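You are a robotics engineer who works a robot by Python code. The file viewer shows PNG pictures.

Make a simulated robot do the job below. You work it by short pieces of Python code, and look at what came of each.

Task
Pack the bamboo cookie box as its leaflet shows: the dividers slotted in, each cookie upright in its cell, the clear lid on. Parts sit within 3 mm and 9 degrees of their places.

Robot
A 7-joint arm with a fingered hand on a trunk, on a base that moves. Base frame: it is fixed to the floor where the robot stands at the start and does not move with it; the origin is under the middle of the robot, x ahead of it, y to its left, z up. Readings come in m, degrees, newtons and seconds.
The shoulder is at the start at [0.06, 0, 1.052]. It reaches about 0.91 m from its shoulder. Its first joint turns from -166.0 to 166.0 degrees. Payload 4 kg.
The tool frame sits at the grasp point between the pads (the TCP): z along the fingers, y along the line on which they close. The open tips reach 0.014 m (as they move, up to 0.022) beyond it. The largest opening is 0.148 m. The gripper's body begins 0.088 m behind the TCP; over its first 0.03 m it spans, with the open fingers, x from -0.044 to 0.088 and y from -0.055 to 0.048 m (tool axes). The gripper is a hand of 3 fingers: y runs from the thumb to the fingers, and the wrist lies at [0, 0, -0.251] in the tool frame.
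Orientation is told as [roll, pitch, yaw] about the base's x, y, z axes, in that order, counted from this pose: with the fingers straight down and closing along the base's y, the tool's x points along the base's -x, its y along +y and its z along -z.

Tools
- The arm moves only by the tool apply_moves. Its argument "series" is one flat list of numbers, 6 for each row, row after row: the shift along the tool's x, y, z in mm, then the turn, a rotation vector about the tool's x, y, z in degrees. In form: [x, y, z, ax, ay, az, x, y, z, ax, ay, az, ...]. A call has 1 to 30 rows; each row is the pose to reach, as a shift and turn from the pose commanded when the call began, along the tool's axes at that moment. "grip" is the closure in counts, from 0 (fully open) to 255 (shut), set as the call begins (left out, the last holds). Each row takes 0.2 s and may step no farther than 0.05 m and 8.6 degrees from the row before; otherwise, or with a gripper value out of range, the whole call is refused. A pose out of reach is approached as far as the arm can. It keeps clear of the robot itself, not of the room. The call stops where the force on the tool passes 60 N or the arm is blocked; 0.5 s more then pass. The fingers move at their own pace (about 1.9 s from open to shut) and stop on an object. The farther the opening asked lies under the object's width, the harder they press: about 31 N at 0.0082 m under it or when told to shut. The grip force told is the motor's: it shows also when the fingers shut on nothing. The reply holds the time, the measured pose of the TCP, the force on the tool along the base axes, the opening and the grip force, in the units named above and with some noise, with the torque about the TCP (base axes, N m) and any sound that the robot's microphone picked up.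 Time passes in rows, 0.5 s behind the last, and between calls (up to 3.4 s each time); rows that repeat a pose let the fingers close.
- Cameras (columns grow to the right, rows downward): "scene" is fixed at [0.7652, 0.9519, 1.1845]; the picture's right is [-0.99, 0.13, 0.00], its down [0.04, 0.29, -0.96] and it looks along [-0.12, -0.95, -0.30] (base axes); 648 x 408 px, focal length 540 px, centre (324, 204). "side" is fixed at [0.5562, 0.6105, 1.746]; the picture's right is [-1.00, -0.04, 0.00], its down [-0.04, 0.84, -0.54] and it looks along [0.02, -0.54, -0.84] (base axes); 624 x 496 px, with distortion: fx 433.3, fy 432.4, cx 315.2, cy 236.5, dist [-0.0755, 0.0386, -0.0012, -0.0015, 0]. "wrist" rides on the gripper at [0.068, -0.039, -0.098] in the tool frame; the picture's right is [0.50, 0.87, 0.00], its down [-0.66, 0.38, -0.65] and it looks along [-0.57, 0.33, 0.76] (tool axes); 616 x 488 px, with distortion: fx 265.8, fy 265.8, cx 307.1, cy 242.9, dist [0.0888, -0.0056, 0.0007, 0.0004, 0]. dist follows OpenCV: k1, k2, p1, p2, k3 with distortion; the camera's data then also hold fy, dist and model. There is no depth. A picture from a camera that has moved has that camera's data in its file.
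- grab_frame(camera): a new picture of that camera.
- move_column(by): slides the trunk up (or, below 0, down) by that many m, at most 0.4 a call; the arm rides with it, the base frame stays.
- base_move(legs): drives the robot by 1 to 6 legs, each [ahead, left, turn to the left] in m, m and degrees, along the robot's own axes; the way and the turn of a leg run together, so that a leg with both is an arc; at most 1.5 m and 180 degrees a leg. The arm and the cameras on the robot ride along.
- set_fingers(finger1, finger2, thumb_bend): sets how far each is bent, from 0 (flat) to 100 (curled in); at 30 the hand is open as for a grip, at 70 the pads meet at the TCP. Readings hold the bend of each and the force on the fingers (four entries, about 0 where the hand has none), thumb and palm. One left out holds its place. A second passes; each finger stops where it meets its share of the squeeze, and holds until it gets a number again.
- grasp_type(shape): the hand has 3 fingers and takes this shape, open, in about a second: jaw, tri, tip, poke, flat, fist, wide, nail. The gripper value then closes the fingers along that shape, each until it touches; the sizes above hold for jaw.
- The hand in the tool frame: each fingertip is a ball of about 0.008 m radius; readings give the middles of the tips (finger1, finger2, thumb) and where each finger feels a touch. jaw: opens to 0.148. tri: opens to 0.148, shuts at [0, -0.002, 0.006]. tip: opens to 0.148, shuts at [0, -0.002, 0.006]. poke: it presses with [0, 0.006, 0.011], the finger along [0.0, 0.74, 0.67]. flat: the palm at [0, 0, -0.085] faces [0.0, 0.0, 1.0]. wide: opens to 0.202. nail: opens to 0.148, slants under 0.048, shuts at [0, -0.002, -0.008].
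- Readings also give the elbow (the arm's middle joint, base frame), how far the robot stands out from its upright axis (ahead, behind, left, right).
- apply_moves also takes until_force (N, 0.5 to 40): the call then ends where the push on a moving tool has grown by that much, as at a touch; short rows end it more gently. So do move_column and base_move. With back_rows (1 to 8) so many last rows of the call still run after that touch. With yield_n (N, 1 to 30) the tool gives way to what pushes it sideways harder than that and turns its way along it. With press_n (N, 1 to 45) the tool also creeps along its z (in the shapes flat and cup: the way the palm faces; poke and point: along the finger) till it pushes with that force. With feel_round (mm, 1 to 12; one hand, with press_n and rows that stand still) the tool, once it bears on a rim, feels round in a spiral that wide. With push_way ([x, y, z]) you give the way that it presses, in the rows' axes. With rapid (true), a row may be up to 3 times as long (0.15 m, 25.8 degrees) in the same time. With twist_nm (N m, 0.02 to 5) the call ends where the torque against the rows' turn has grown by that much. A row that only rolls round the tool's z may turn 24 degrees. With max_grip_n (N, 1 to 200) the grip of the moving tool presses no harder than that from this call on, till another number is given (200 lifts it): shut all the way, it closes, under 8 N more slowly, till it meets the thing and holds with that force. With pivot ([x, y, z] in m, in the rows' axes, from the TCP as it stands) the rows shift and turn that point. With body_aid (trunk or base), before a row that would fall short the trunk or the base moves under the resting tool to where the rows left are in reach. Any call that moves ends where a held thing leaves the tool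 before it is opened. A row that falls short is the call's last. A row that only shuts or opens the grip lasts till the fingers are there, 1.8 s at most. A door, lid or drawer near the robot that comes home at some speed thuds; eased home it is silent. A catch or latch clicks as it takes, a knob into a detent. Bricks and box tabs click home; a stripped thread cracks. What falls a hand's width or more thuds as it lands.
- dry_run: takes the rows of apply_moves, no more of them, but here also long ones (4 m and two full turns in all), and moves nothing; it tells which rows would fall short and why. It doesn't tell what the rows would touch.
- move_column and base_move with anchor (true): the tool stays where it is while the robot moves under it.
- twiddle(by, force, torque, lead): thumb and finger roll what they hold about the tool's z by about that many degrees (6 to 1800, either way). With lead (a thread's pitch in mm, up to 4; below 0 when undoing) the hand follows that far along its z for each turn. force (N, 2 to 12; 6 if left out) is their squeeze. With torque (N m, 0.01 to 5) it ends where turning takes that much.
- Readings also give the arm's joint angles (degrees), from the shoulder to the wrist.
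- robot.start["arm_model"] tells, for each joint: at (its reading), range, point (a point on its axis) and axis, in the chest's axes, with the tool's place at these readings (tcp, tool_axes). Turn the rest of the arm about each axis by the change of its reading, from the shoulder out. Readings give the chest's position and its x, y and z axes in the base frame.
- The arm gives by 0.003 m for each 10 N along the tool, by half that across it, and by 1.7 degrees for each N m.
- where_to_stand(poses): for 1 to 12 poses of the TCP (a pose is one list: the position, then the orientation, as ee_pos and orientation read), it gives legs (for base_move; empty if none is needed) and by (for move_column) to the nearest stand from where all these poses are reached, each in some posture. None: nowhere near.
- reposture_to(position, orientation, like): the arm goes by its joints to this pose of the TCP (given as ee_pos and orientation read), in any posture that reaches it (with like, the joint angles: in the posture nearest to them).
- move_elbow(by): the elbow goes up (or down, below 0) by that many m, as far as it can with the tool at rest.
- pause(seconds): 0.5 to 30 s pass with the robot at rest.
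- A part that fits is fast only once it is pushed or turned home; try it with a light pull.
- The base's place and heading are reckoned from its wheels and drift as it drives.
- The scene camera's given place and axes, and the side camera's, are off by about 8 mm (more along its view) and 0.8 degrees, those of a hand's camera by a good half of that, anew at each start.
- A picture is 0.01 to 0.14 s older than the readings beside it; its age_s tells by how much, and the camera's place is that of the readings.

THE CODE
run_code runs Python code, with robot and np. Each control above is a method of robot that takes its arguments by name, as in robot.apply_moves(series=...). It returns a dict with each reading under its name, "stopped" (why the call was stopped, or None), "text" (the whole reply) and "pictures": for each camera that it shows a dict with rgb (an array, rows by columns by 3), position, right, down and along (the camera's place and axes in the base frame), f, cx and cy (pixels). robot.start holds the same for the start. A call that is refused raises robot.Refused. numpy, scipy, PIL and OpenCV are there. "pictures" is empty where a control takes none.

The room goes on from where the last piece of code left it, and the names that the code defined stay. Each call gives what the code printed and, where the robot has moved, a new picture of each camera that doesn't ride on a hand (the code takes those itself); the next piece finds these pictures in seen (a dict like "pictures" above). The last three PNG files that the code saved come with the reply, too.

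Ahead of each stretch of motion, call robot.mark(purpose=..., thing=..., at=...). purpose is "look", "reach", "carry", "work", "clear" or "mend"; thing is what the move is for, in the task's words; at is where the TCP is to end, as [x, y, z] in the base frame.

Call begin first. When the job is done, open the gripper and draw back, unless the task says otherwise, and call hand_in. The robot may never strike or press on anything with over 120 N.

Request:
begin()

```text
The code runs in /workdir/runs/start0.
time: 0.0
ee_pos: [0.2706, -0.2098, 1.0912]
orientation: [0.0, -0.1, 0.0]
force: [0.0, 0.0, 0.6]
moment: [-0.02, -0.01, 0.02]
gripper_width: 0.1481
finger_force: 0.2
shape: jaw
bend: [30.0, 30.0, 30.0]
finger forces: [0.1, 0.0, 0.1, 0.0, 0.1, 0.0]
fingertips: [[0.0715, 0.0405, 0.0056], [-0.071, 0.0413, 0.0056], [0.0001, -0.0827, 0.0062]]
joint angles: [12.1, -12.0, -27.8, 115.4, -5.8, 75.3, -127.9]
elbow: [0.0195, -0.01, 1.3886]
trunk travel left (down, up): [-0.487, 0.103]
robot x, y, heading: [-0.0032, 0.0, 0.1]
stands out: [0.353, 0.285, 0.32, 0.3]
chest position: [-0.0, -0.0007, 1.0517]
chest axes: [[1.0, 0.0, 0.0], [0.0, 1.0, 0.0], [0.0, 0.0, 1.0]]
at 0 s; pictures: scene, side
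```

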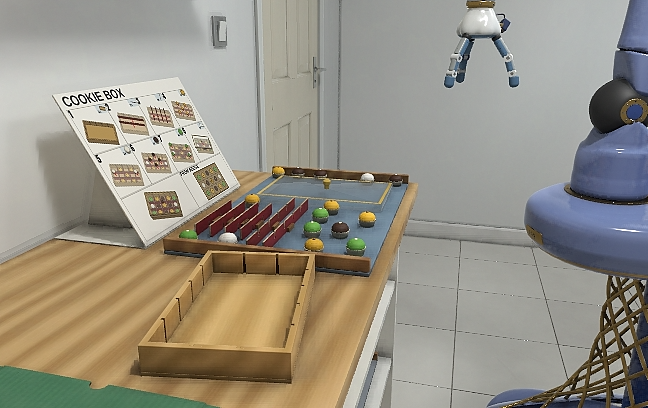

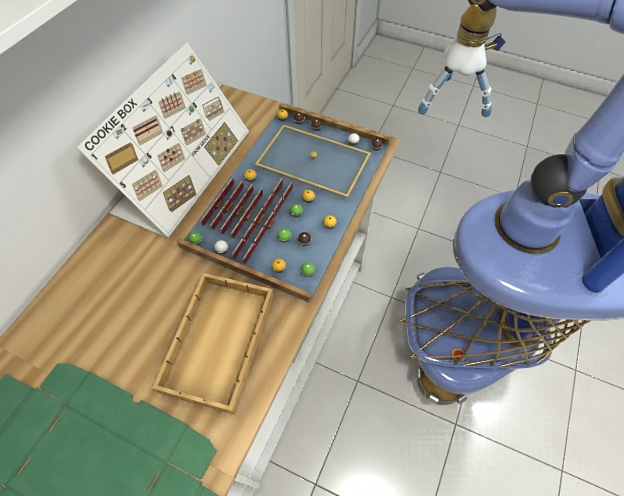

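```python
import numpy as np, cv2
from PIL import Image
print(robot.start.keys())
print(robot.start['text'])
print(robot.start['arm_model'])
P=robot.start['pictures']
for k,v in P.items():
    print(k,{a:b for a,b in v.items() if a!='rgb'})
def crop(img,box,s,name):
    x0,y0,x1,y1=box
    c=cv2.resize(img[y0:y1,x0:x1],None,fx=s,fy=s,interpolation=cv2.INTER_CUBIC)
    Image.fromarray(c).save(name)
crop(P['scene']['rgb'],(40,65,260,255),5,'a.png')
crop(P['side']['rgb'],(70,30,260,245),5,'b.png')
crop(P['side']['rgb'],(140,90,410,420),4,'c.png')
```

```text
dict_keys(['stopped', 'text', 'time', 'ee_pos', 'orientation', 'force', 'moment', 'gripper_width', 'finger_force', 'shape', 'bend', 'finger forces', 'fingertips', 'joint angles', 'elbow', 'trunk travel left (down, up)', 'robot x, y, heading', 'stands out', 'chest position', 'chest axes', 'pictures', 'arm_model'])
time: 0.0
ee_pos: [0.2706, -0.2098, 1.0912]
orientation: [0.0, -0.1, 0.0]
force: [0.0, 0.0, 0.6]
moment: [-0.02, -0.01, 0.02]
gripper_width: 0.1481
finger_force: 0.2
shape: jaw
bend: [30.0, 30.0, 30.0]
finger forces: [0.1, 0.0, 0.1, 0.0, 0.1, 0.0]
fingertips: [[0.0715, 0.0405, 0.0056], [-0.071, 0.0413, 0.0056], [0.0001, -0.0827, 0.0062]]
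joint angles: [12.1, -12.0, -27.8, 115.4, -5.8, 75.3, -127.9]
elbow: [0.0195, -0.01, 1.3886]
trunk travel left (down, up): [-0.487, 0.103]
robot x, y, heading: [-0.0032, 0.0, 0.1]
stands out: [0.353, 0.285, 0.32, 0.3]
chest position: [-0.0, -0.0007, 1.0517]
chest axes: [[1.0, 0.0, 0.0], [0.0, 1.0, 0.0], [0.0, 0.0, 1.0]]
{'at': [12.09, -12.03, -27.85, 115.41, -5.78, 75.33, -127.94], 'range': [[-164.0, 164.0], [-84.0, 118.0], [-147.0, 147.0], [2.0, 147.0], [-164.0, 164.0], [-115.0, 115.0], [-172.0, 172.0]], 'point': [[0.06, 0.0, -0.1617], [0.06, 0.0, 0.0002], [0.0394, 0.0044, 0.099], [0.0187, -0.0086, 0.3361], [0.1027, -0.0788, 0.3451], [0.2704, -0.2096, 0.2894], [0.2705, -0.2096, 0.2194]], 'axis': [[0.0, 0.0, -1.0], [0.2094, 0.9778, 0.0], [-0.2038, 0.0436, 0.978], [0.6319, 0.7689, 0.0974], [0.7629, -0.5949, -0.2532], [0.6149, 0.7886, 0.0], [0.0001, 0.0, -1.0]], 'slides': [False, False, False, False, False, False, False], 'tcp': [0.2705, -0.2096, 0.0387], 'tool_axes': [[-1.0, 0.0001, -0.0001], [0.0001, 1.0, 0.0], [0.0001, 0.0, -1.0]]}
scene {'position': array([0.7652, 0.9519, 1.1845]), 'right': array([-0.9917,  0.1286,  0.    ]), 'down': array([ 0.0381,  0.2936, -0.9552]), 'along': array([-0.1228, -0.9472, -0.2961]), 'f': 539.7, 'cx': 324.0, 'cy': 204.0, 'age_s': 0.016}
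wrist {'position': array([ 0.2025, -0.2493,  1.1884]), 'right': array([-0.5016,  0.8652, -0.0018]), 'down': array([0.6538, 0.3804, 0.654 ]), 'along': array([ 0.5664,  0.3268, -0.7565]), 'f': 265.8, 'cx': 307.1, 'cy': 242.9, 'fy': 265.8, 'dist': array([ 0.0888, -0.0056,  0.0007,  0.0004,  0.    ]), 'model': 'radial', 'age_s': 0.018}
side {'position': array([0.5562, 0.6105, 1.746 ]), 'right': array([-0.9991, -0.042 ,  0.    ]), 'down': array([-0.0353,  0.8395, -0.5423]), 'along': array([ 0.0228, -0.5418, -0.8402]), 'f': 433.3, 'cx': 315.2, 'cy': 236.5, 'fy': 432.4, 'dist': array([-0.0755,  0.0386, -0.0012, -0.0015,  0.    ]), 'model': 'radial', 'age_s': 0.016}
at 0 s; pictures: a.png, b.png, c.png
```

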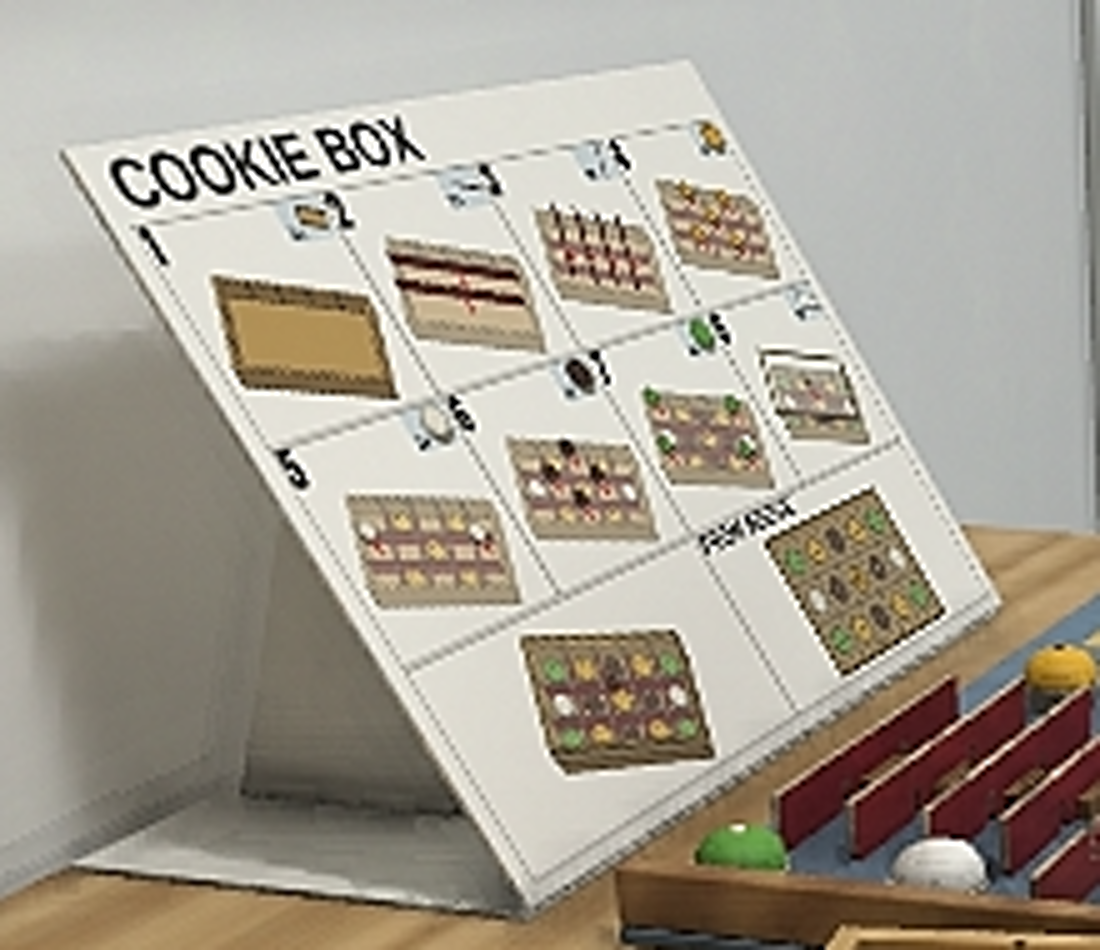

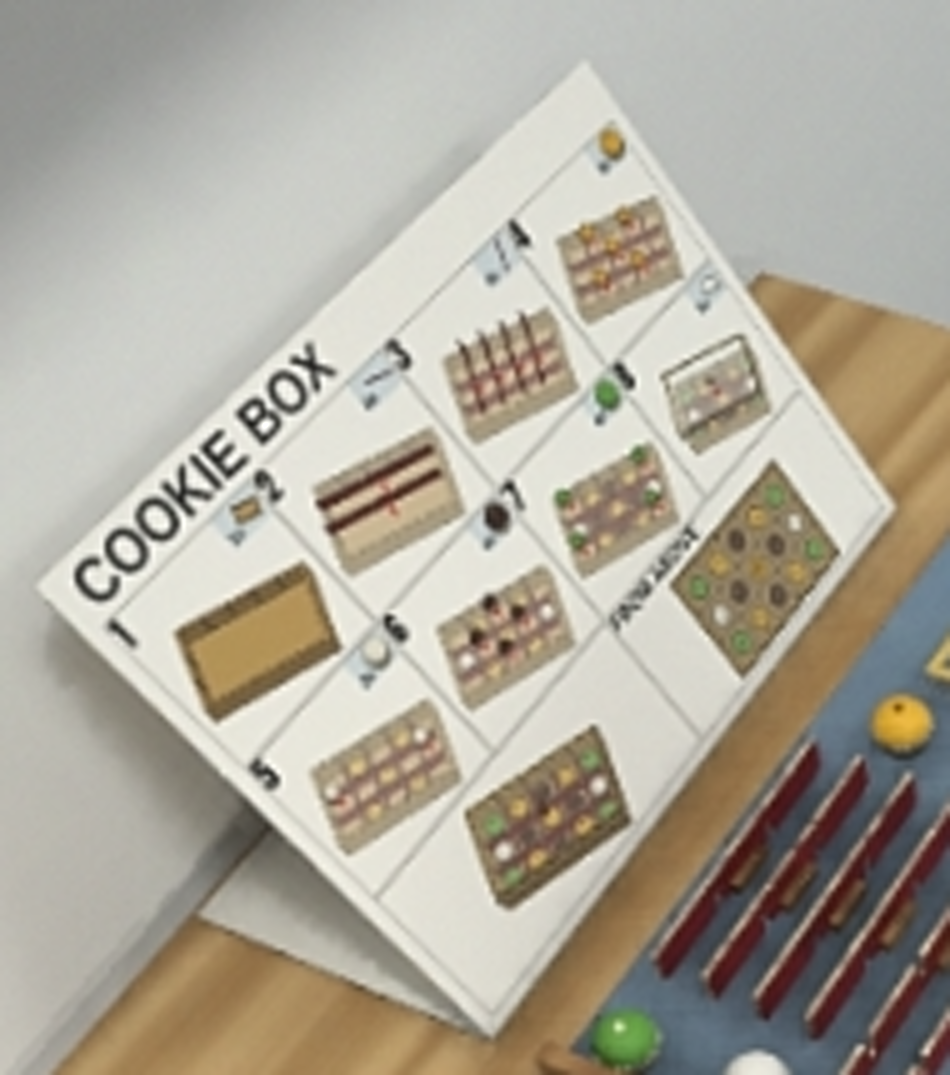

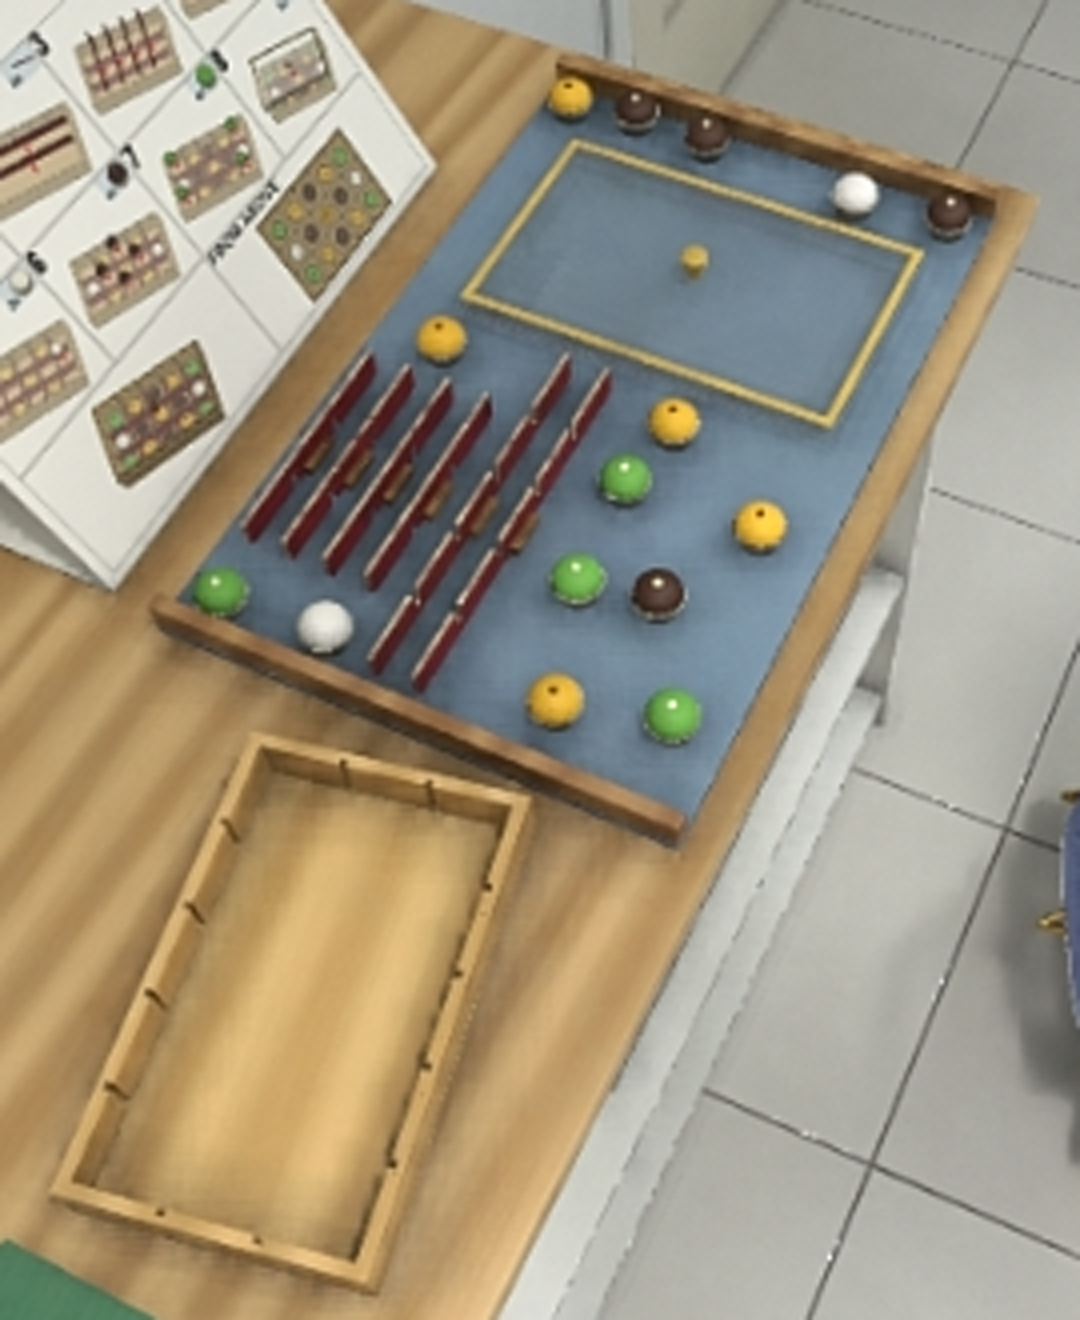

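```python
def grab(cam,n=1):
    acc=None
    for i in range(n):
        r=robot.grab_frame(camera=cam)
        p=r['pictures'][cam]
        acc=p['rgb'].astype(np.float32) if acc is None else acc+p['rgb']
    p=dict(p); p['rgb']=np.clip(acc/n+0.5,0,255).astype(np.uint8); p['r']=r
    return p
S0=grab('scene',6); D0=grab('side',6); W0=grab('wrist',3)
print(W0['r']['text'])
Image.fromarray(cv2.resize(W0['rgb'],None,fx=2,fy=2,interpolation=cv2.INTER_CUBIC)).save('a.png')
crop(S0['rgb'],(150,155,420,290),5,'b.png')
crop(S0['rgb'],(125,240,335,395),6,'c.png')
```

```text
taken
at 0 s; pictures: a.png, b.png, c.png
```

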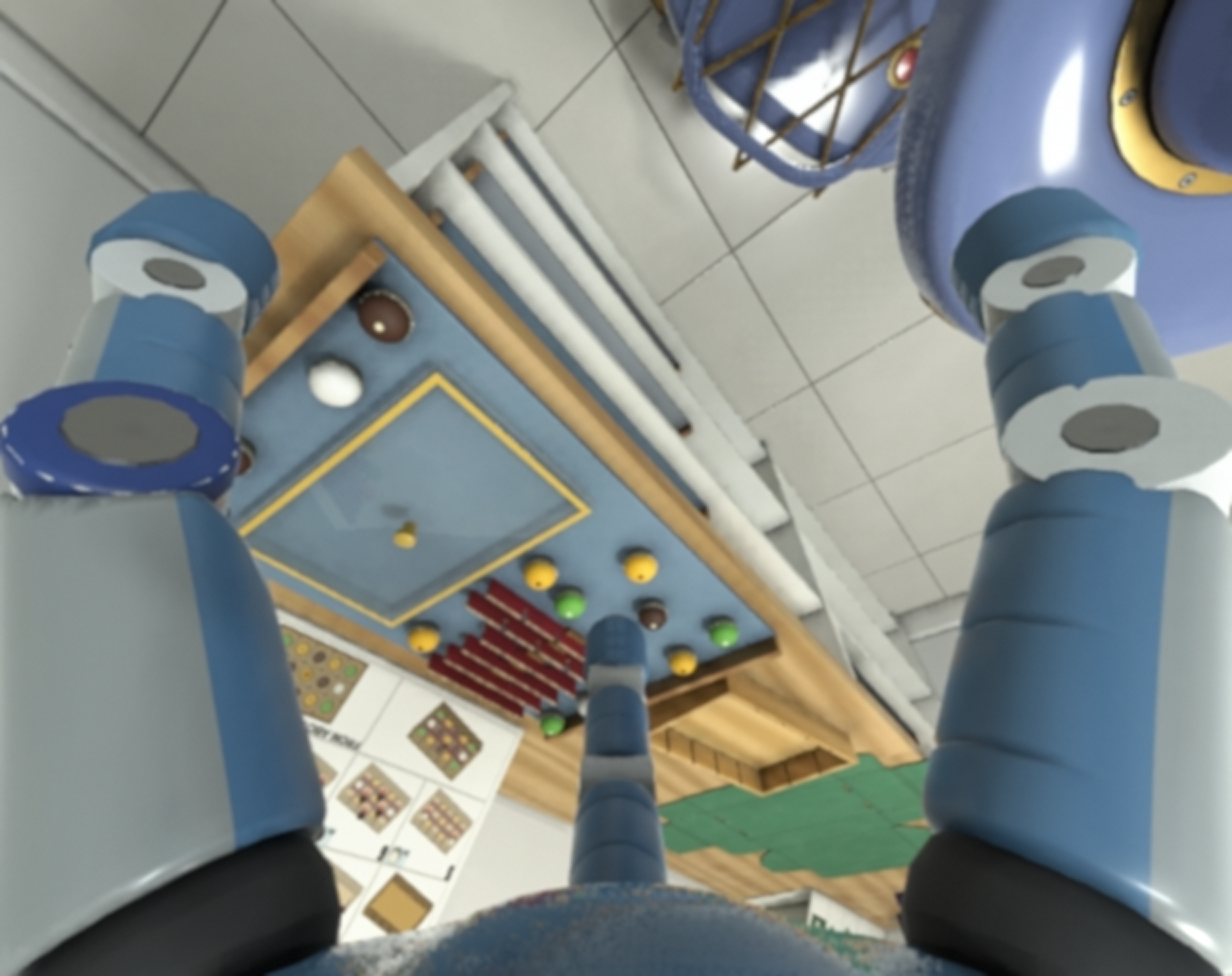

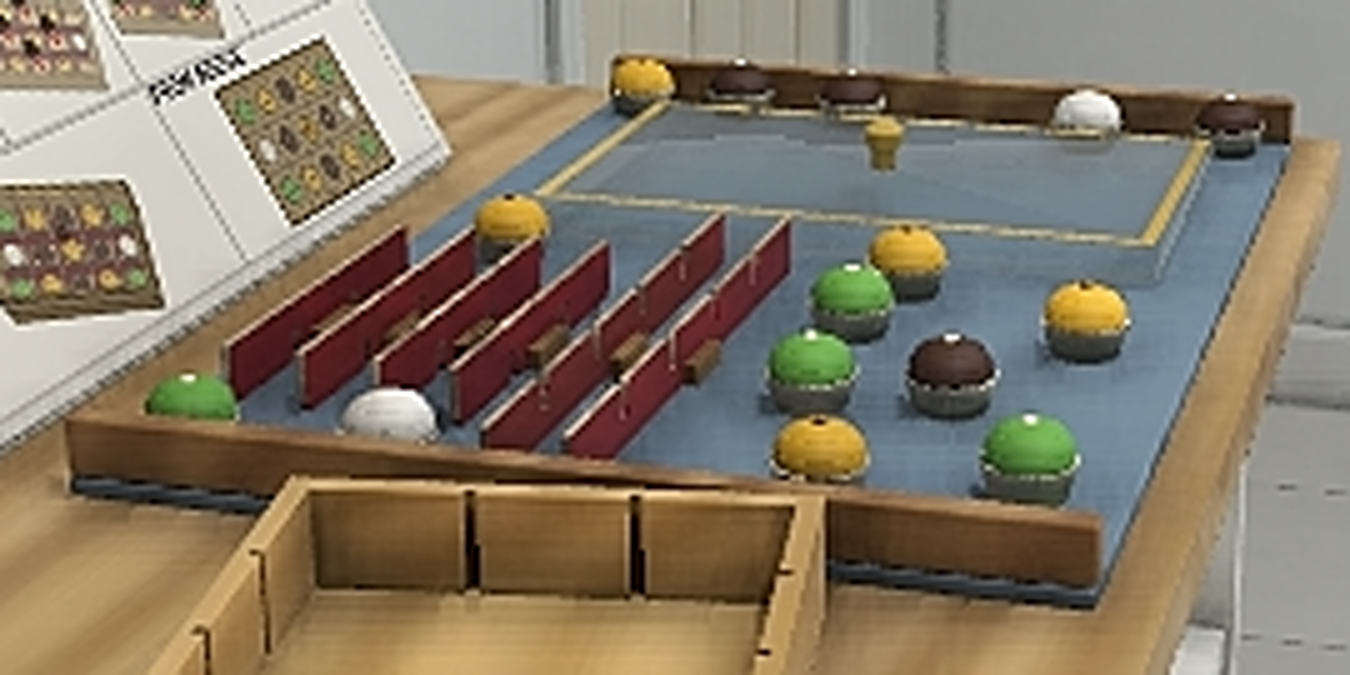

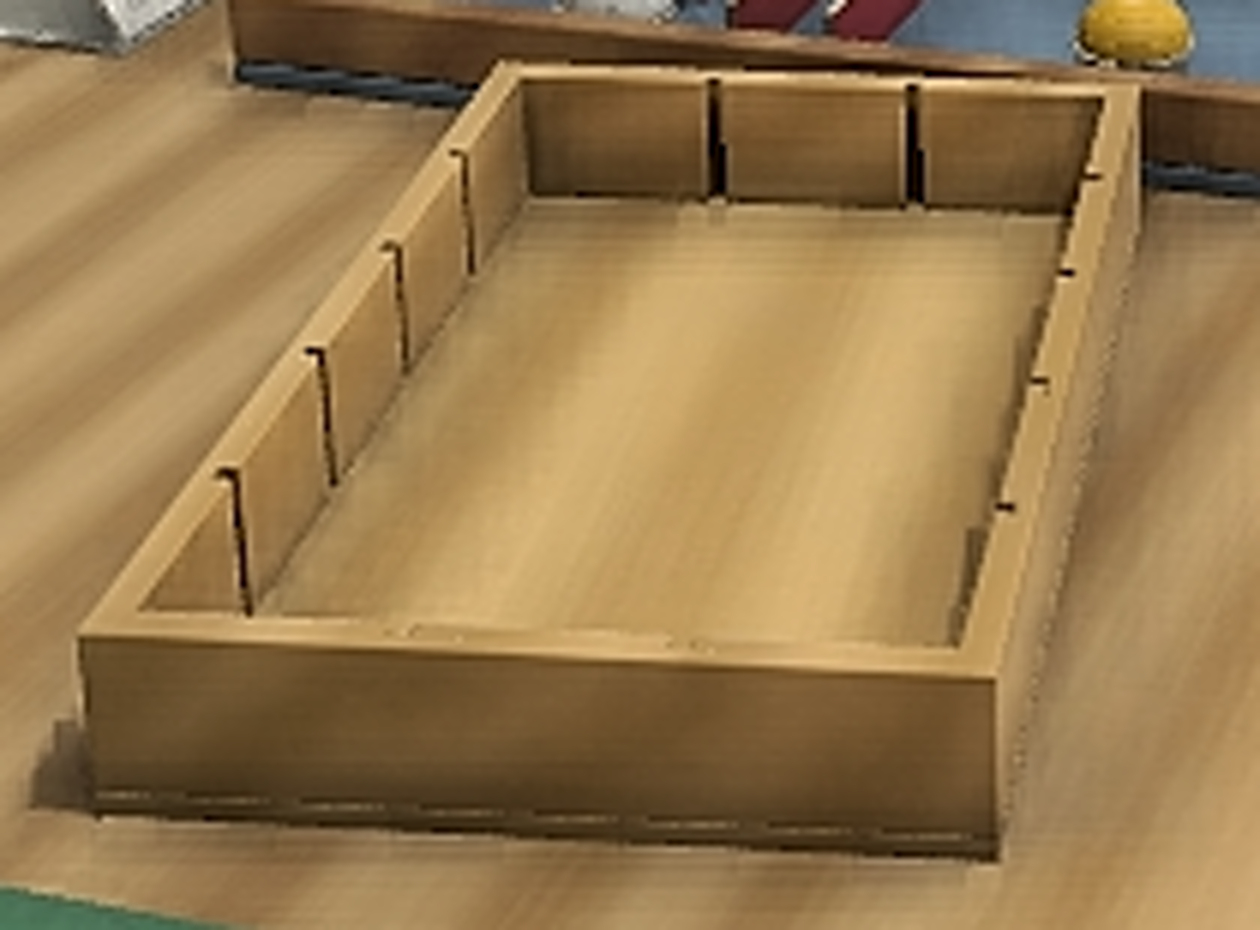

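```python
from scipy.spatial.transform import Rotation as Rot
from scipy.optimize import least_squares
def KD(p):
    K=np.array([[p['f'],0,p['cx']],[0,p.get('fy',p['f']),p['cy']],[0,0,1.]])
    return K,np.array(p.get('dist',np.zeros(5)),float)
def camR(p):
    R=np.array([p['right'],p['down'],p['along']],float).T
    U,_,Vt=np.linalg.svd(R); return U@Vt
def ray(p,uv):
    K,d=KD(p)
    uv=np.array(uv,float).reshape(-1,1,2)
    n=cv2.undistortPointsIter(uv,K,d,None,None,(3,50,1e-9)).reshape(-1,2)
    v=np.c_[n,np.ones(len(n))]@camR(p).T
    return v/np.linalg.norm(v,axis=1,keepdims=True)
def proj(p,X):
    K,d=KD(p)
    X=np.array(X,float).reshape(-1,3)
    c=(X-p['position'])@camR(p)
    x=c[:,0]/c[:,2]; y=c[:,1]/c[:,2]; r2=x*x+y*y
    k=1+d[0]*r2+d[1]*r2*r2+d[4]*r2**3
    xd=x*k+2*d[2]*x*y+d[3]*(r2+2*x*x); yd=y*k+d[2]*(r2+2*y*y)+2*d[3]*x*y
    return np.c_[K[0,0]*xd+K[0,2],K[1,1]*yd+K[1,2]]
def onz(p,uv,z):
    v=ray(p,uv); t=(z-p['position'][2])/v[:,2]
    return p['position']+v*t[:,None]
def tri(obs):
    A=np.zeros((3,3));b=np.zeros(3)
    for p,uv in obs:
        v=ray(p,uv)[0]; M=np.eye(3)-np.outer(v,v); A+=M; b+=M@p['position']
    X=np.linalg.solve(A,b)
    return X,[np.round(proj(p,X)[0]-np.array(uv),1).tolist() for p,uv in obs]
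def uc(pt,box,s): return ((pt[0]+.5)/s-.5+box[0],(pt[1]+.5)/s-.5+box[1])
sb=lambda x,y:uc((x,y),(150,155),5)
sc=lambda x,y:uc((x,y),(125,240),6)
dc=lambda x,y:uc((x,y),(140,90),4)
wc=lambda x,y:uc((x,y),(0,0),2)
pts={
'boxFL':[(S0,sc(500,62)),(D0,dc(255,735))],
'boxFR':[(S0,sc(1140,88)),(D0,dc(532,797))],
'boxNL':[(S0,sc(79,634)),(D0,dc(52,1192)),(W0,wc(765,795))],
'boxNR':[(S0,sc(997,677)),(D0,dc(377,1281)),(W0,wc(857,760))],
'lid1':[(S0,sb(1155,245)),(D0,dc(831,427)),(W0,wc(592,512))],
'lid2':[(S0,sb(535,196)),(D0,dc(462,298)),(W0,wc(391,627))],
'lid3':[(S0,sb(1208,141)),(D0,dc(923,252)),(W0,wc(438,373))],
'knob':[(S0,sb(884,122)),(D0,dc(695,256)),(W0,wc(404,538))],
'y1':[(S0,sb(1086,285)),(D0,dc(760,514)),(W0,wc(641,573))],
'y2':[(S0,sb(908,229)),(D0,dc(674,409)),(W0,wc(540,581))],
'y3':[(S0,sb(820,420)),(D0,dc(553,691)),(W0,wc(683,668))],
'y4':[(S0,sb(512,198)),(D0,dc(439,326)),(W0,wc(422,645))],
'b1':[(S0,sb(952,339)),(D0,dc(657,582)),(W0,wc(652,623))],
'b2':[(S0,sb(1231,99)),(D0,dc(951,202)),(W0,wc(379,327))],
'g1':[(S0,sb(1031,418)),(D0,dc(672,705)),(W0,wc(725,639))],
'g2':[(S0,sb(811,336)),(D0,dc(577,567))],
'g3':[(S0,sb(852,268)),(D0,dc(624,467)),(W0,wc(569,611))],
'g4':[(S0,sb(189,377)),(D0,dc(219,580)),(W0,wc(552,730))],
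'L1far':[(S0,sb(787,219)),(D0,dc(607,371))],
'L1near':[(S0,sb(567,436)),(D0,dc(415,677))],
'L2far':[(S0,sb(720,216)),(D0,dc(566,356))],
'L2near':[(S0,sb(485,431)),(D0,dc(371,660))],
'S1far':[(S0,sb(606,243)),(D0,dc(487,396))],
'S1near':[(S0,sb(455,368)),(D0,dc(366,577))],
'trayc':[(S0,sb(1097,605)),(D0,dc(680,846))],
'tabc':[(S0,sb(1340,143)),(D0,dc(1039,197)),(W0,wc(358,148))],
}
for k,o in pts.items():
    X,e=tri(o); print(k,np.round(X,4),e)
```

```text
boxFL [0.8387 0.1538 0.8657] [[3.5, 0.9], [-2.4, -0.5]]
boxFR [0.6752 0.1839 0.8623] [[3.3, 0.8], [-2.2, -0.7]]
boxNL [0.8935 0.4165 0.8581] [[6.3, 5.1], [-0.6, 0.4], [-1.4, 2.4]]
boxNR [0.7276 0.4462 0.8545] [[7.5, 5.0], [-2.2, -1.6], [-0.7, 1.6]]
lid1 [ 0.5026 -0.1029  0.8453] [[2.9, 2.4], [-0.5, -0.9], [-1.6, 2.5]]
lid2 [ 0.761  -0.208   0.8453] [[2.2, 2.7], [-1.0, -1.3], [-0.4, 1.8]]
lid3 [ 0.4376 -0.2649  0.8449] [[3.1, 2.3], [-0.7, -1.0], [-2.4, 3.4]]
knob [ 0.5988 -0.2374  0.864 ] [[2.9, 3.5], [-0.7, -1.5], [-1.6, 3.5]]
y1 [ 0.5473 -0.0251  0.853 ] [[3.7, 3.4], [-0.3, -1.0], [-2.1, 3.3]]
y2 [ 0.6063 -0.1059  0.854 ] [[3.2, 3.2], [-0.5, -0.7], [-2.0, 3.2]]
y3 [0.667  0.1086 0.8531] [[3.8, 4.1], [-0.5, -1.0], [-1.3, 2.9]]
y4 [ 0.7703 -0.1716  0.854 ] [[2.5, 3.3], [-0.6, -0.7], [-1.6, 3.0]]
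b1 [0.6098 0.0289 0.8528] [[3.3, 3.3], [-0.5, -0.9], [-1.4, 2.7]]
b2 [ 0.4169 -0.3065  0.8548] [[2.6, 2.1], [-0.6, -1.2], [-1.9, 3.3]]
g1 [0.5955 0.1146 0.8526] [[4.1, 4.0], [-0.3, -1.1], [-1.7, 3.1]]
g2 [0.6626 0.0261 0.8605] [[2.7, 0.7], [-2.0, -0.6]]
g3 [ 0.6361 -0.058   0.8532] [[3.1, 3.3], [-0.5, -0.9], [-1.6, 2.9]]
g4 [0.8816 0.0417 0.8544] [[3.9, 4.0], [-1.2, -0.4], [-1.3, 2.7]]
L1far [ 0.6557 -0.1328  0.8578] [[2.3, 0.6], [-1.8, -0.6]]
L1near [0.7529 0.1059 0.8566] [[3.1, 0.8], [-2.2, -0.6]]
L2far [ 0.6837 -0.1455  0.8565] [[2.0, 0.5], [-1.6, -0.5]]
L2near [0.7805 0.0951 0.8557] [[2.8, 0.7], [-2.0, -0.5]]
S1far [ 0.7329 -0.1079  0.8579] [[2.3, 0.6], [-1.8, -0.5]]
S1near [0.7915 0.0379 0.8583] [[2.6, 0.7], [-1.9, -0.5]]
trayc [0.5911 0.1939 0.826 ] [[3.0, 0.7], [-1.9, -0.8]]
tabc [ 0.3423 -0.3512  0.8171] [[3.8, 2.3], [0.1, -0.5], [-5.9, 7.2]]
at 0 s; pictures: none, as the robot has not moved
```

```python
def adj(p,x):
    q=dict(p); R=Rot.from_rotvec(x[3:6]).as_matrix()@camR(p)
    q['position']=p['position']+x[:3]; q['right'],q['down'],q['along']=R[:,0],R[:,1],R[:,2]; return q
names=list(pts); X0=np.array([tri(pts[k])[0] for k in names])
cams=[S0,D0,W0]
def ci(p): return [i for i,c in enumerate(cams) if c is p][0]
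def res(x):
    cs=[adj(c,x[6*i:6*i+6]) for i,c in enumerate(cams)]
    X=x[18:].reshape(-1,3); r=[]
    for j,k in enumerate(names):
        for p,uv in pts[k]:
            r+=list((proj(cs[ci(p)],X[j])[0]-uv)/0.4)
    for i,s in enumerate([1,1,.55]):
        r+=list(x[6*i:6*i+3]/(0.006*s))+list(x[6*i+3:6*i+6]/np.radians(0.5*s))
    for grp in (['boxFL','boxFR','boxNL','boxNR'],['lid1','lid2','lid3'],['y1','y2','y3','y4','b1','b2','g1','g2','g3','g4']):
        z=np.array([X[names.index(k),2] for k in grp]); r+=list((z-z.mean())/0.0005)
    return np.array(r)
s=least_squares(res,np.r_[np.zeros(18),X0.ravel()],loss='soft_l1')
print(s.cost); print(np.round(s.x[:18].reshape(3,6)*[1000,1000,1000,57.3,57.3,57.3],2))
XB=dict(zip(names,s.x[18:].reshape(-1,3)))
for k in names: print(k,np.round(XB[k],4))
xS,xD=s.x[:6].copy(),s.x[6:12].copy()
S1=adj(S0,xS);D1=adj(D0,xD);W1=adj(W0,s.x[12:18])
d=lambda a,b:(np.linalg.norm(XB[a]-XB[b]).round(4),np.degrees(np.arctan2(*(XB[b]-XB[a])[[1,0]])).round(2))
for a,b in [('boxFL','boxFR'),('boxNL','boxNR'),('boxFL','boxNL'),('boxFR','boxNR'),('lid1','lid2'),('lid1','lid3'),('L1far','L1near'),('L2far','L2near'),('S1far','S1near')]: print(a,b,d(a,b))
# leaflet
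def rect(img,src,w,h):
    H=cv2.getPerspectiveTransform(np.float32(src),np.float32([[0,0],[w,0],[w,h],[0,h]]))
    return cv2.warpPerspective(img,H,(w,h),flags=cv2.INTER_CUBIC)
a=rect(S0['rgb'],[uc(p,(40,65),5) for p in [(60,150),(690,60),(1002,605),(535,905)]],1200,850)
b=rect(D0['rgb'],[uc(p,(70,30),5) for p in [(38,583),(586,62),(895,508),(492,1035)]],1200,850)
Image.fromarray(a).save('a.png');Image.fromarray(b).save('b.png')
def top(p,z,c,ang,w,h,res_):
    # ortho view: image right = direction ang, image up = ang+90
    ex=np.array([np.cos(np.radians(ang)),np.sin(np.radians(ang))]); ey=np.array([-ex[1],ex[0]])
    nu,nv=int(round(w/res_)),int(round(h/res_))
    u,v=np.meshgrid((np.arange(nu)-nu/2)*res_,(nv/2-np.arange(nv))*res_)
    X=np.c_[c[0]+u.ravel()*ex[0]+v.ravel()*ey[0],c[1]+u.ravel()*ex[1]+v.ravel()*ey[1],np.full(u.size,z)]
    uv=proj(p,X).astype(np.float32)
    uv[((X-p['position'])@camR(p))[:,2]<0.01]=-100
    return cv2.remap(p['rgb'],uv[:,0].reshape(nv,nu),uv[:,1].reshape(nv,nu),cv2.INTER_CUBIC)
Image.fromarray(top(D1,0.85,(0.6,0.0),-112,1.2,0.9,0.001)).save('c.png')
```

```text
45.595021533500656
[[-6.46  2.61 -3.9   0.32  0.25 -0.11]
 [-0.26 -1.24  1.14  0.1   0.02 -0.17]
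 [ 1.56 -0.36  0.67  0.23  0.11 -0.18]]
boxFL [0.8354 0.1474 0.8538]
boxFR [0.6699 0.1812 0.8534]
boxNL [0.8921 0.4146 0.8539]
boxNR [0.7264 0.4483 0.8534]
lid1 [ 0.4988 -0.102   0.8416]
lid2 [ 0.7559 -0.2088  0.8414]
lid3 [ 0.4338 -0.2634  0.8414]
knob [ 0.5941 -0.2376  0.8604]
y1 [ 0.5436 -0.024   0.8502]
y2 [ 0.6022 -0.1055  0.8503]
y3 [0.6635 0.1087 0.8502]
y4 [ 0.7655 -0.172   0.8501]
b1 [0.606  0.0296 0.8501]
b2 [ 0.4136 -0.3058  0.8504]
g1 [0.5923 0.1155 0.8502]
g2 [0.6567 0.0209 0.8501]
g3 [ 0.6319 -0.0577  0.8501]
g4 [0.8782 0.0401 0.8503]
L1far [ 0.6493 -0.1408  0.8459]
L1near [0.7481 0.1007 0.8459]
L2far [ 0.6774 -0.1539  0.8444]
L2near [0.7759 0.0895 0.8447]
S1far [ 0.7273 -0.1162  0.8458]
S1near [0.7869 0.0313 0.8468]
trayc [0.5848 0.1915 0.8166]
tabc [ 0.3341 -0.3477  0.8129]
boxFL boxFR (np.float64(0.1689), np.float64(168.47))
boxNL boxNR (np.float64(0.1691), np.float64(168.52))
boxFL boxNL (np.float64(0.2731), np.float64(78.0))
boxFR boxNR (np.float64(0.273), np.float64(78.05))
lid1 lid2 (np.float64(0.2784), np.float64(-22.55))
lid1 lid3 (np.float64(0.174), np.float64(-111.94))
L1far L1near (np.float64(0.261), np.float64(67.74))
L2far L2near (np.float64(0.2626), np.float64(67.96))
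S1far S1near (np.float64(0.1591), np.float64(68.02))
at 0 s; pictures: a.png, b.png, c.png
```

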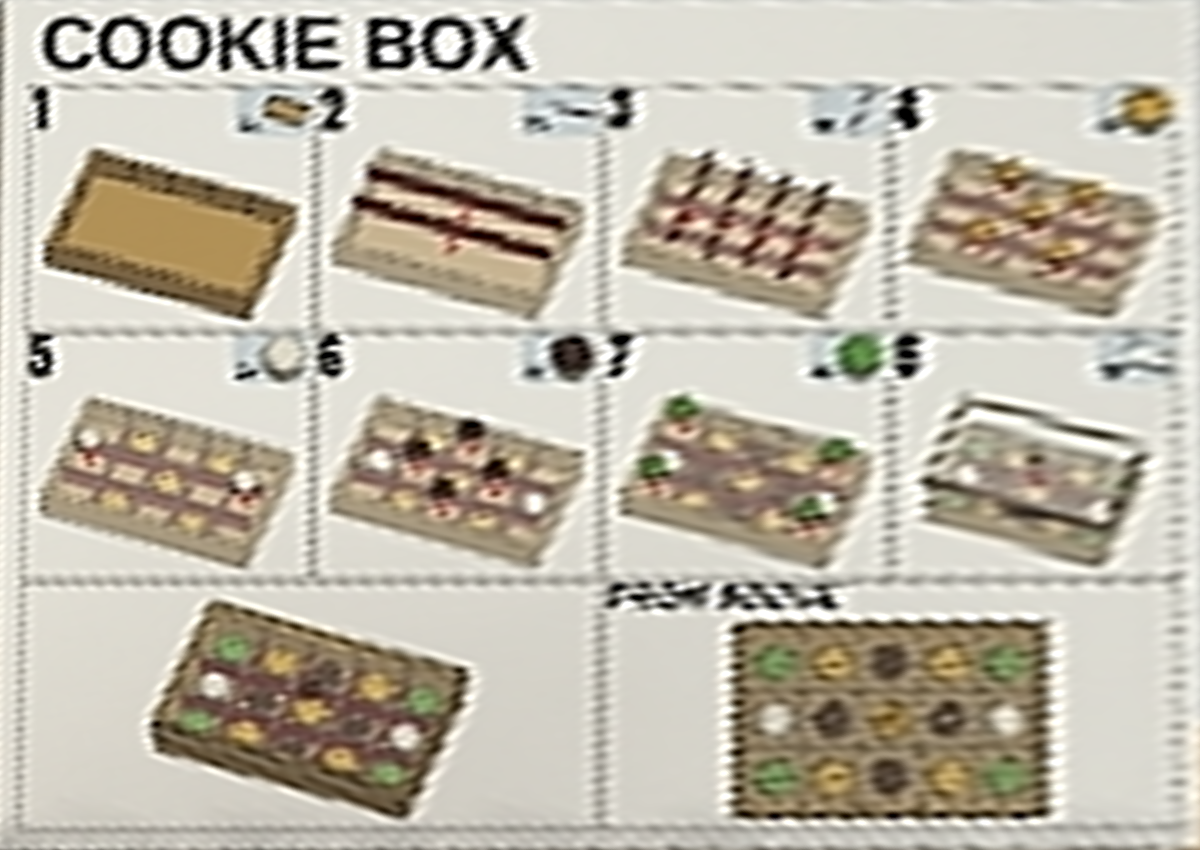

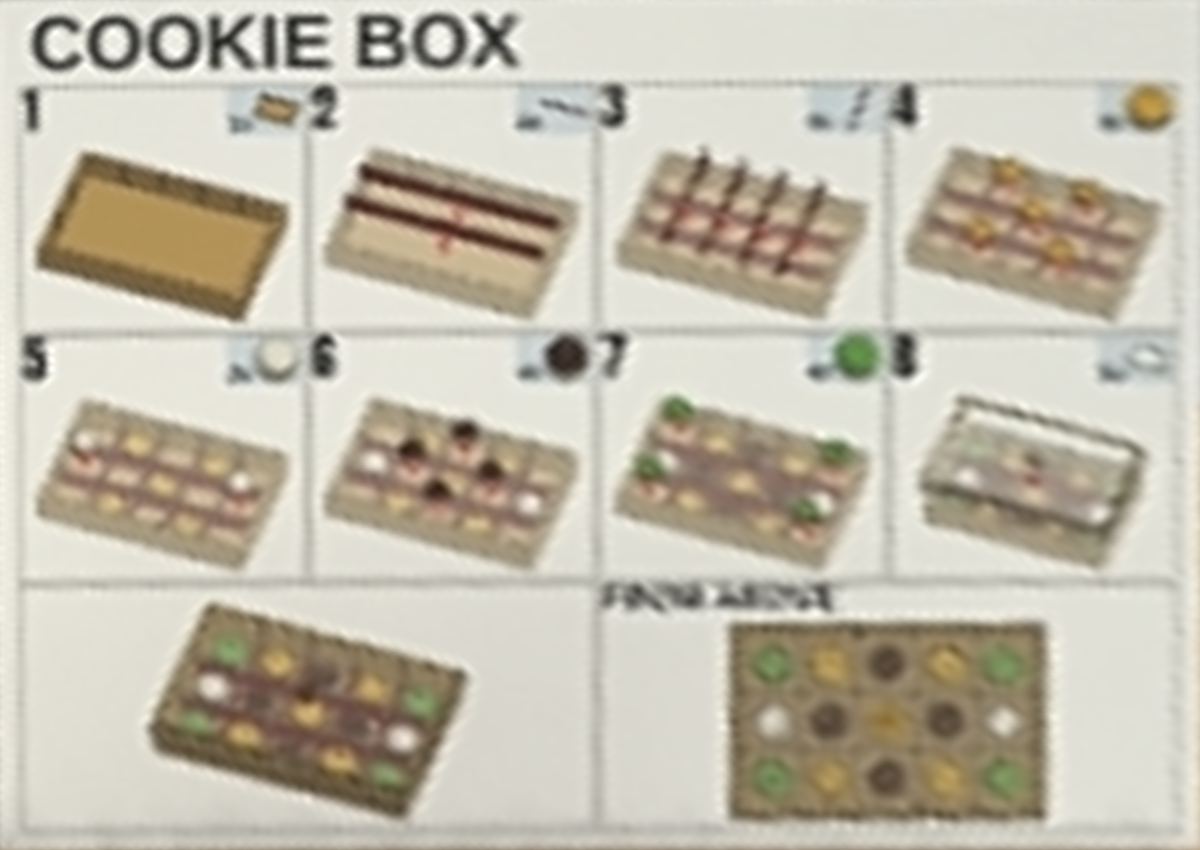

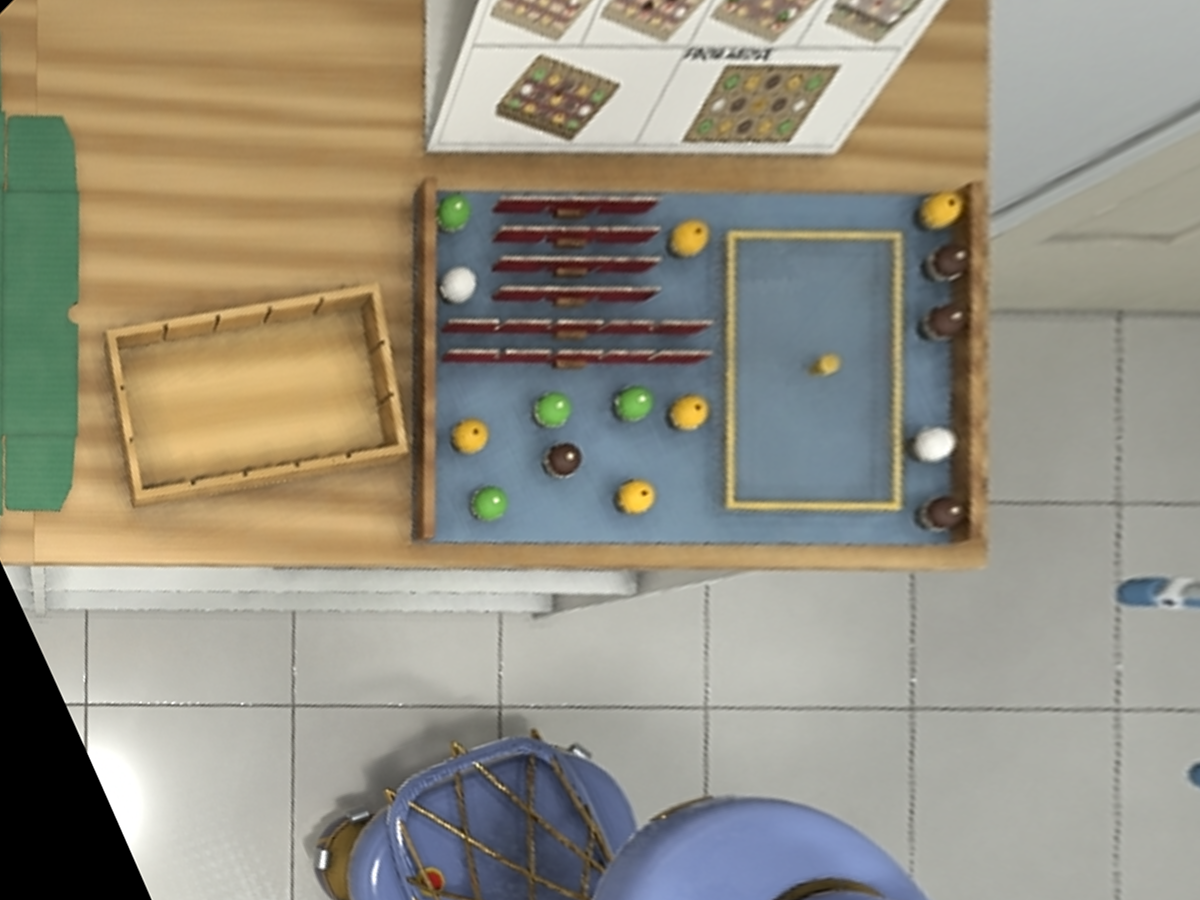

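```python
AM=robot.start['arm_model']
q0=np.array(AM['at']);PT=np.array(AM['point']);AX=np.array(AM['axis']);AX/=np.linalg.norm(AX,axis=1,keepdims=True)
def fk(q,full=False):
    R=np.eye(3);t=np.zeros(3);ps=[]
    for i in range(7):
        ps.append(R@PT[i]+t)
        Ri=Rot.from_rotvec(AX[i]*np.radians(q[i]-q0[i])).as_matrix()
        t=R@(PT[i]-Ri@PT[i])+t; R=R@Ri
    p=R@np.array(AM['tcp'])+t; T=R@np.array(AM['tool_axes']).T
    return (p,T,ps) if full else (p,T)
for e in [2,5,10,15,20,30,40,50,60]:
    q=q0.copy();q[3]=e; ps=fk(q,True)[2]; print(e,np.linalg.norm(ps[5]-ps[1]).round(4))
nT=np.array([np.cos(np.radians(-22)),np.sin(np.radians(-22))]); tT=np.array([-nT[1],nT[0]])
for k in names: print(k,round(XB[k][:2]@nT,3),round(XB[k][:2]@tT,3),end='; ')
a=np.hstack([top(D1,z,(0.15,0.0),-90,0.9,0.9,0.0015) for z in (0.08,0.25)])
for i in range(2):
    for r_ in (0.2,0.25,0.3): cv2.circle(a,(300+600*i,400),int(r_/0.0015),(255,0,0),1)
Image.fromarray(a).save('a.png')
crop(D0['rgb'],(330,0,624,420),3,'b.png')
crop(S0['rgb'],(420,0,540,100),8,'c.png')
print()
print(robot.where_to_stand(poses=[[0.86,-0.06,0.85,0,0,-112],[0.80,0.38,0.85,0,0,-102],[0.88,0.04,0.85,0,0,-112]])['text'])
```

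```text
2 0.6612
5 0.6625
10 0.6638
15 0.6639
20 0.6626
30 0.6564
40 0.6452
50 0.6291
60 0.6081
boxFL 0.719 0.45; boxFR 0.553 0.419; boxNL 0.672 0.719; boxNR 0.506 0.688; lid1 0.501 0.092; lid2 0.779 0.09; lid3 0.501 -0.082; knob 0.64 0.002; y1 0.513 0.181; y2 0.598 0.128; y3 0.574 0.349; y4 0.774 0.127; b1 0.551 0.254; b2 0.498 -0.129; g1 0.506 0.329; g2 0.601 0.265; g3 0.608 0.183; g4 0.799 0.366; L1far 0.655 0.113; L1near 0.656 0.374; L2far 0.686 0.111; L2near 0.686 0.374; S1far 0.718 0.165; S1near 0.718 0.324; trayc 0.47 0.397; tabc 0.44 -0.197; 
legs: [[0.3, 0.15, 0.0]]
by: 0.0
at 0 s; pictures: scene, side, a.png, b.png, c.png
```

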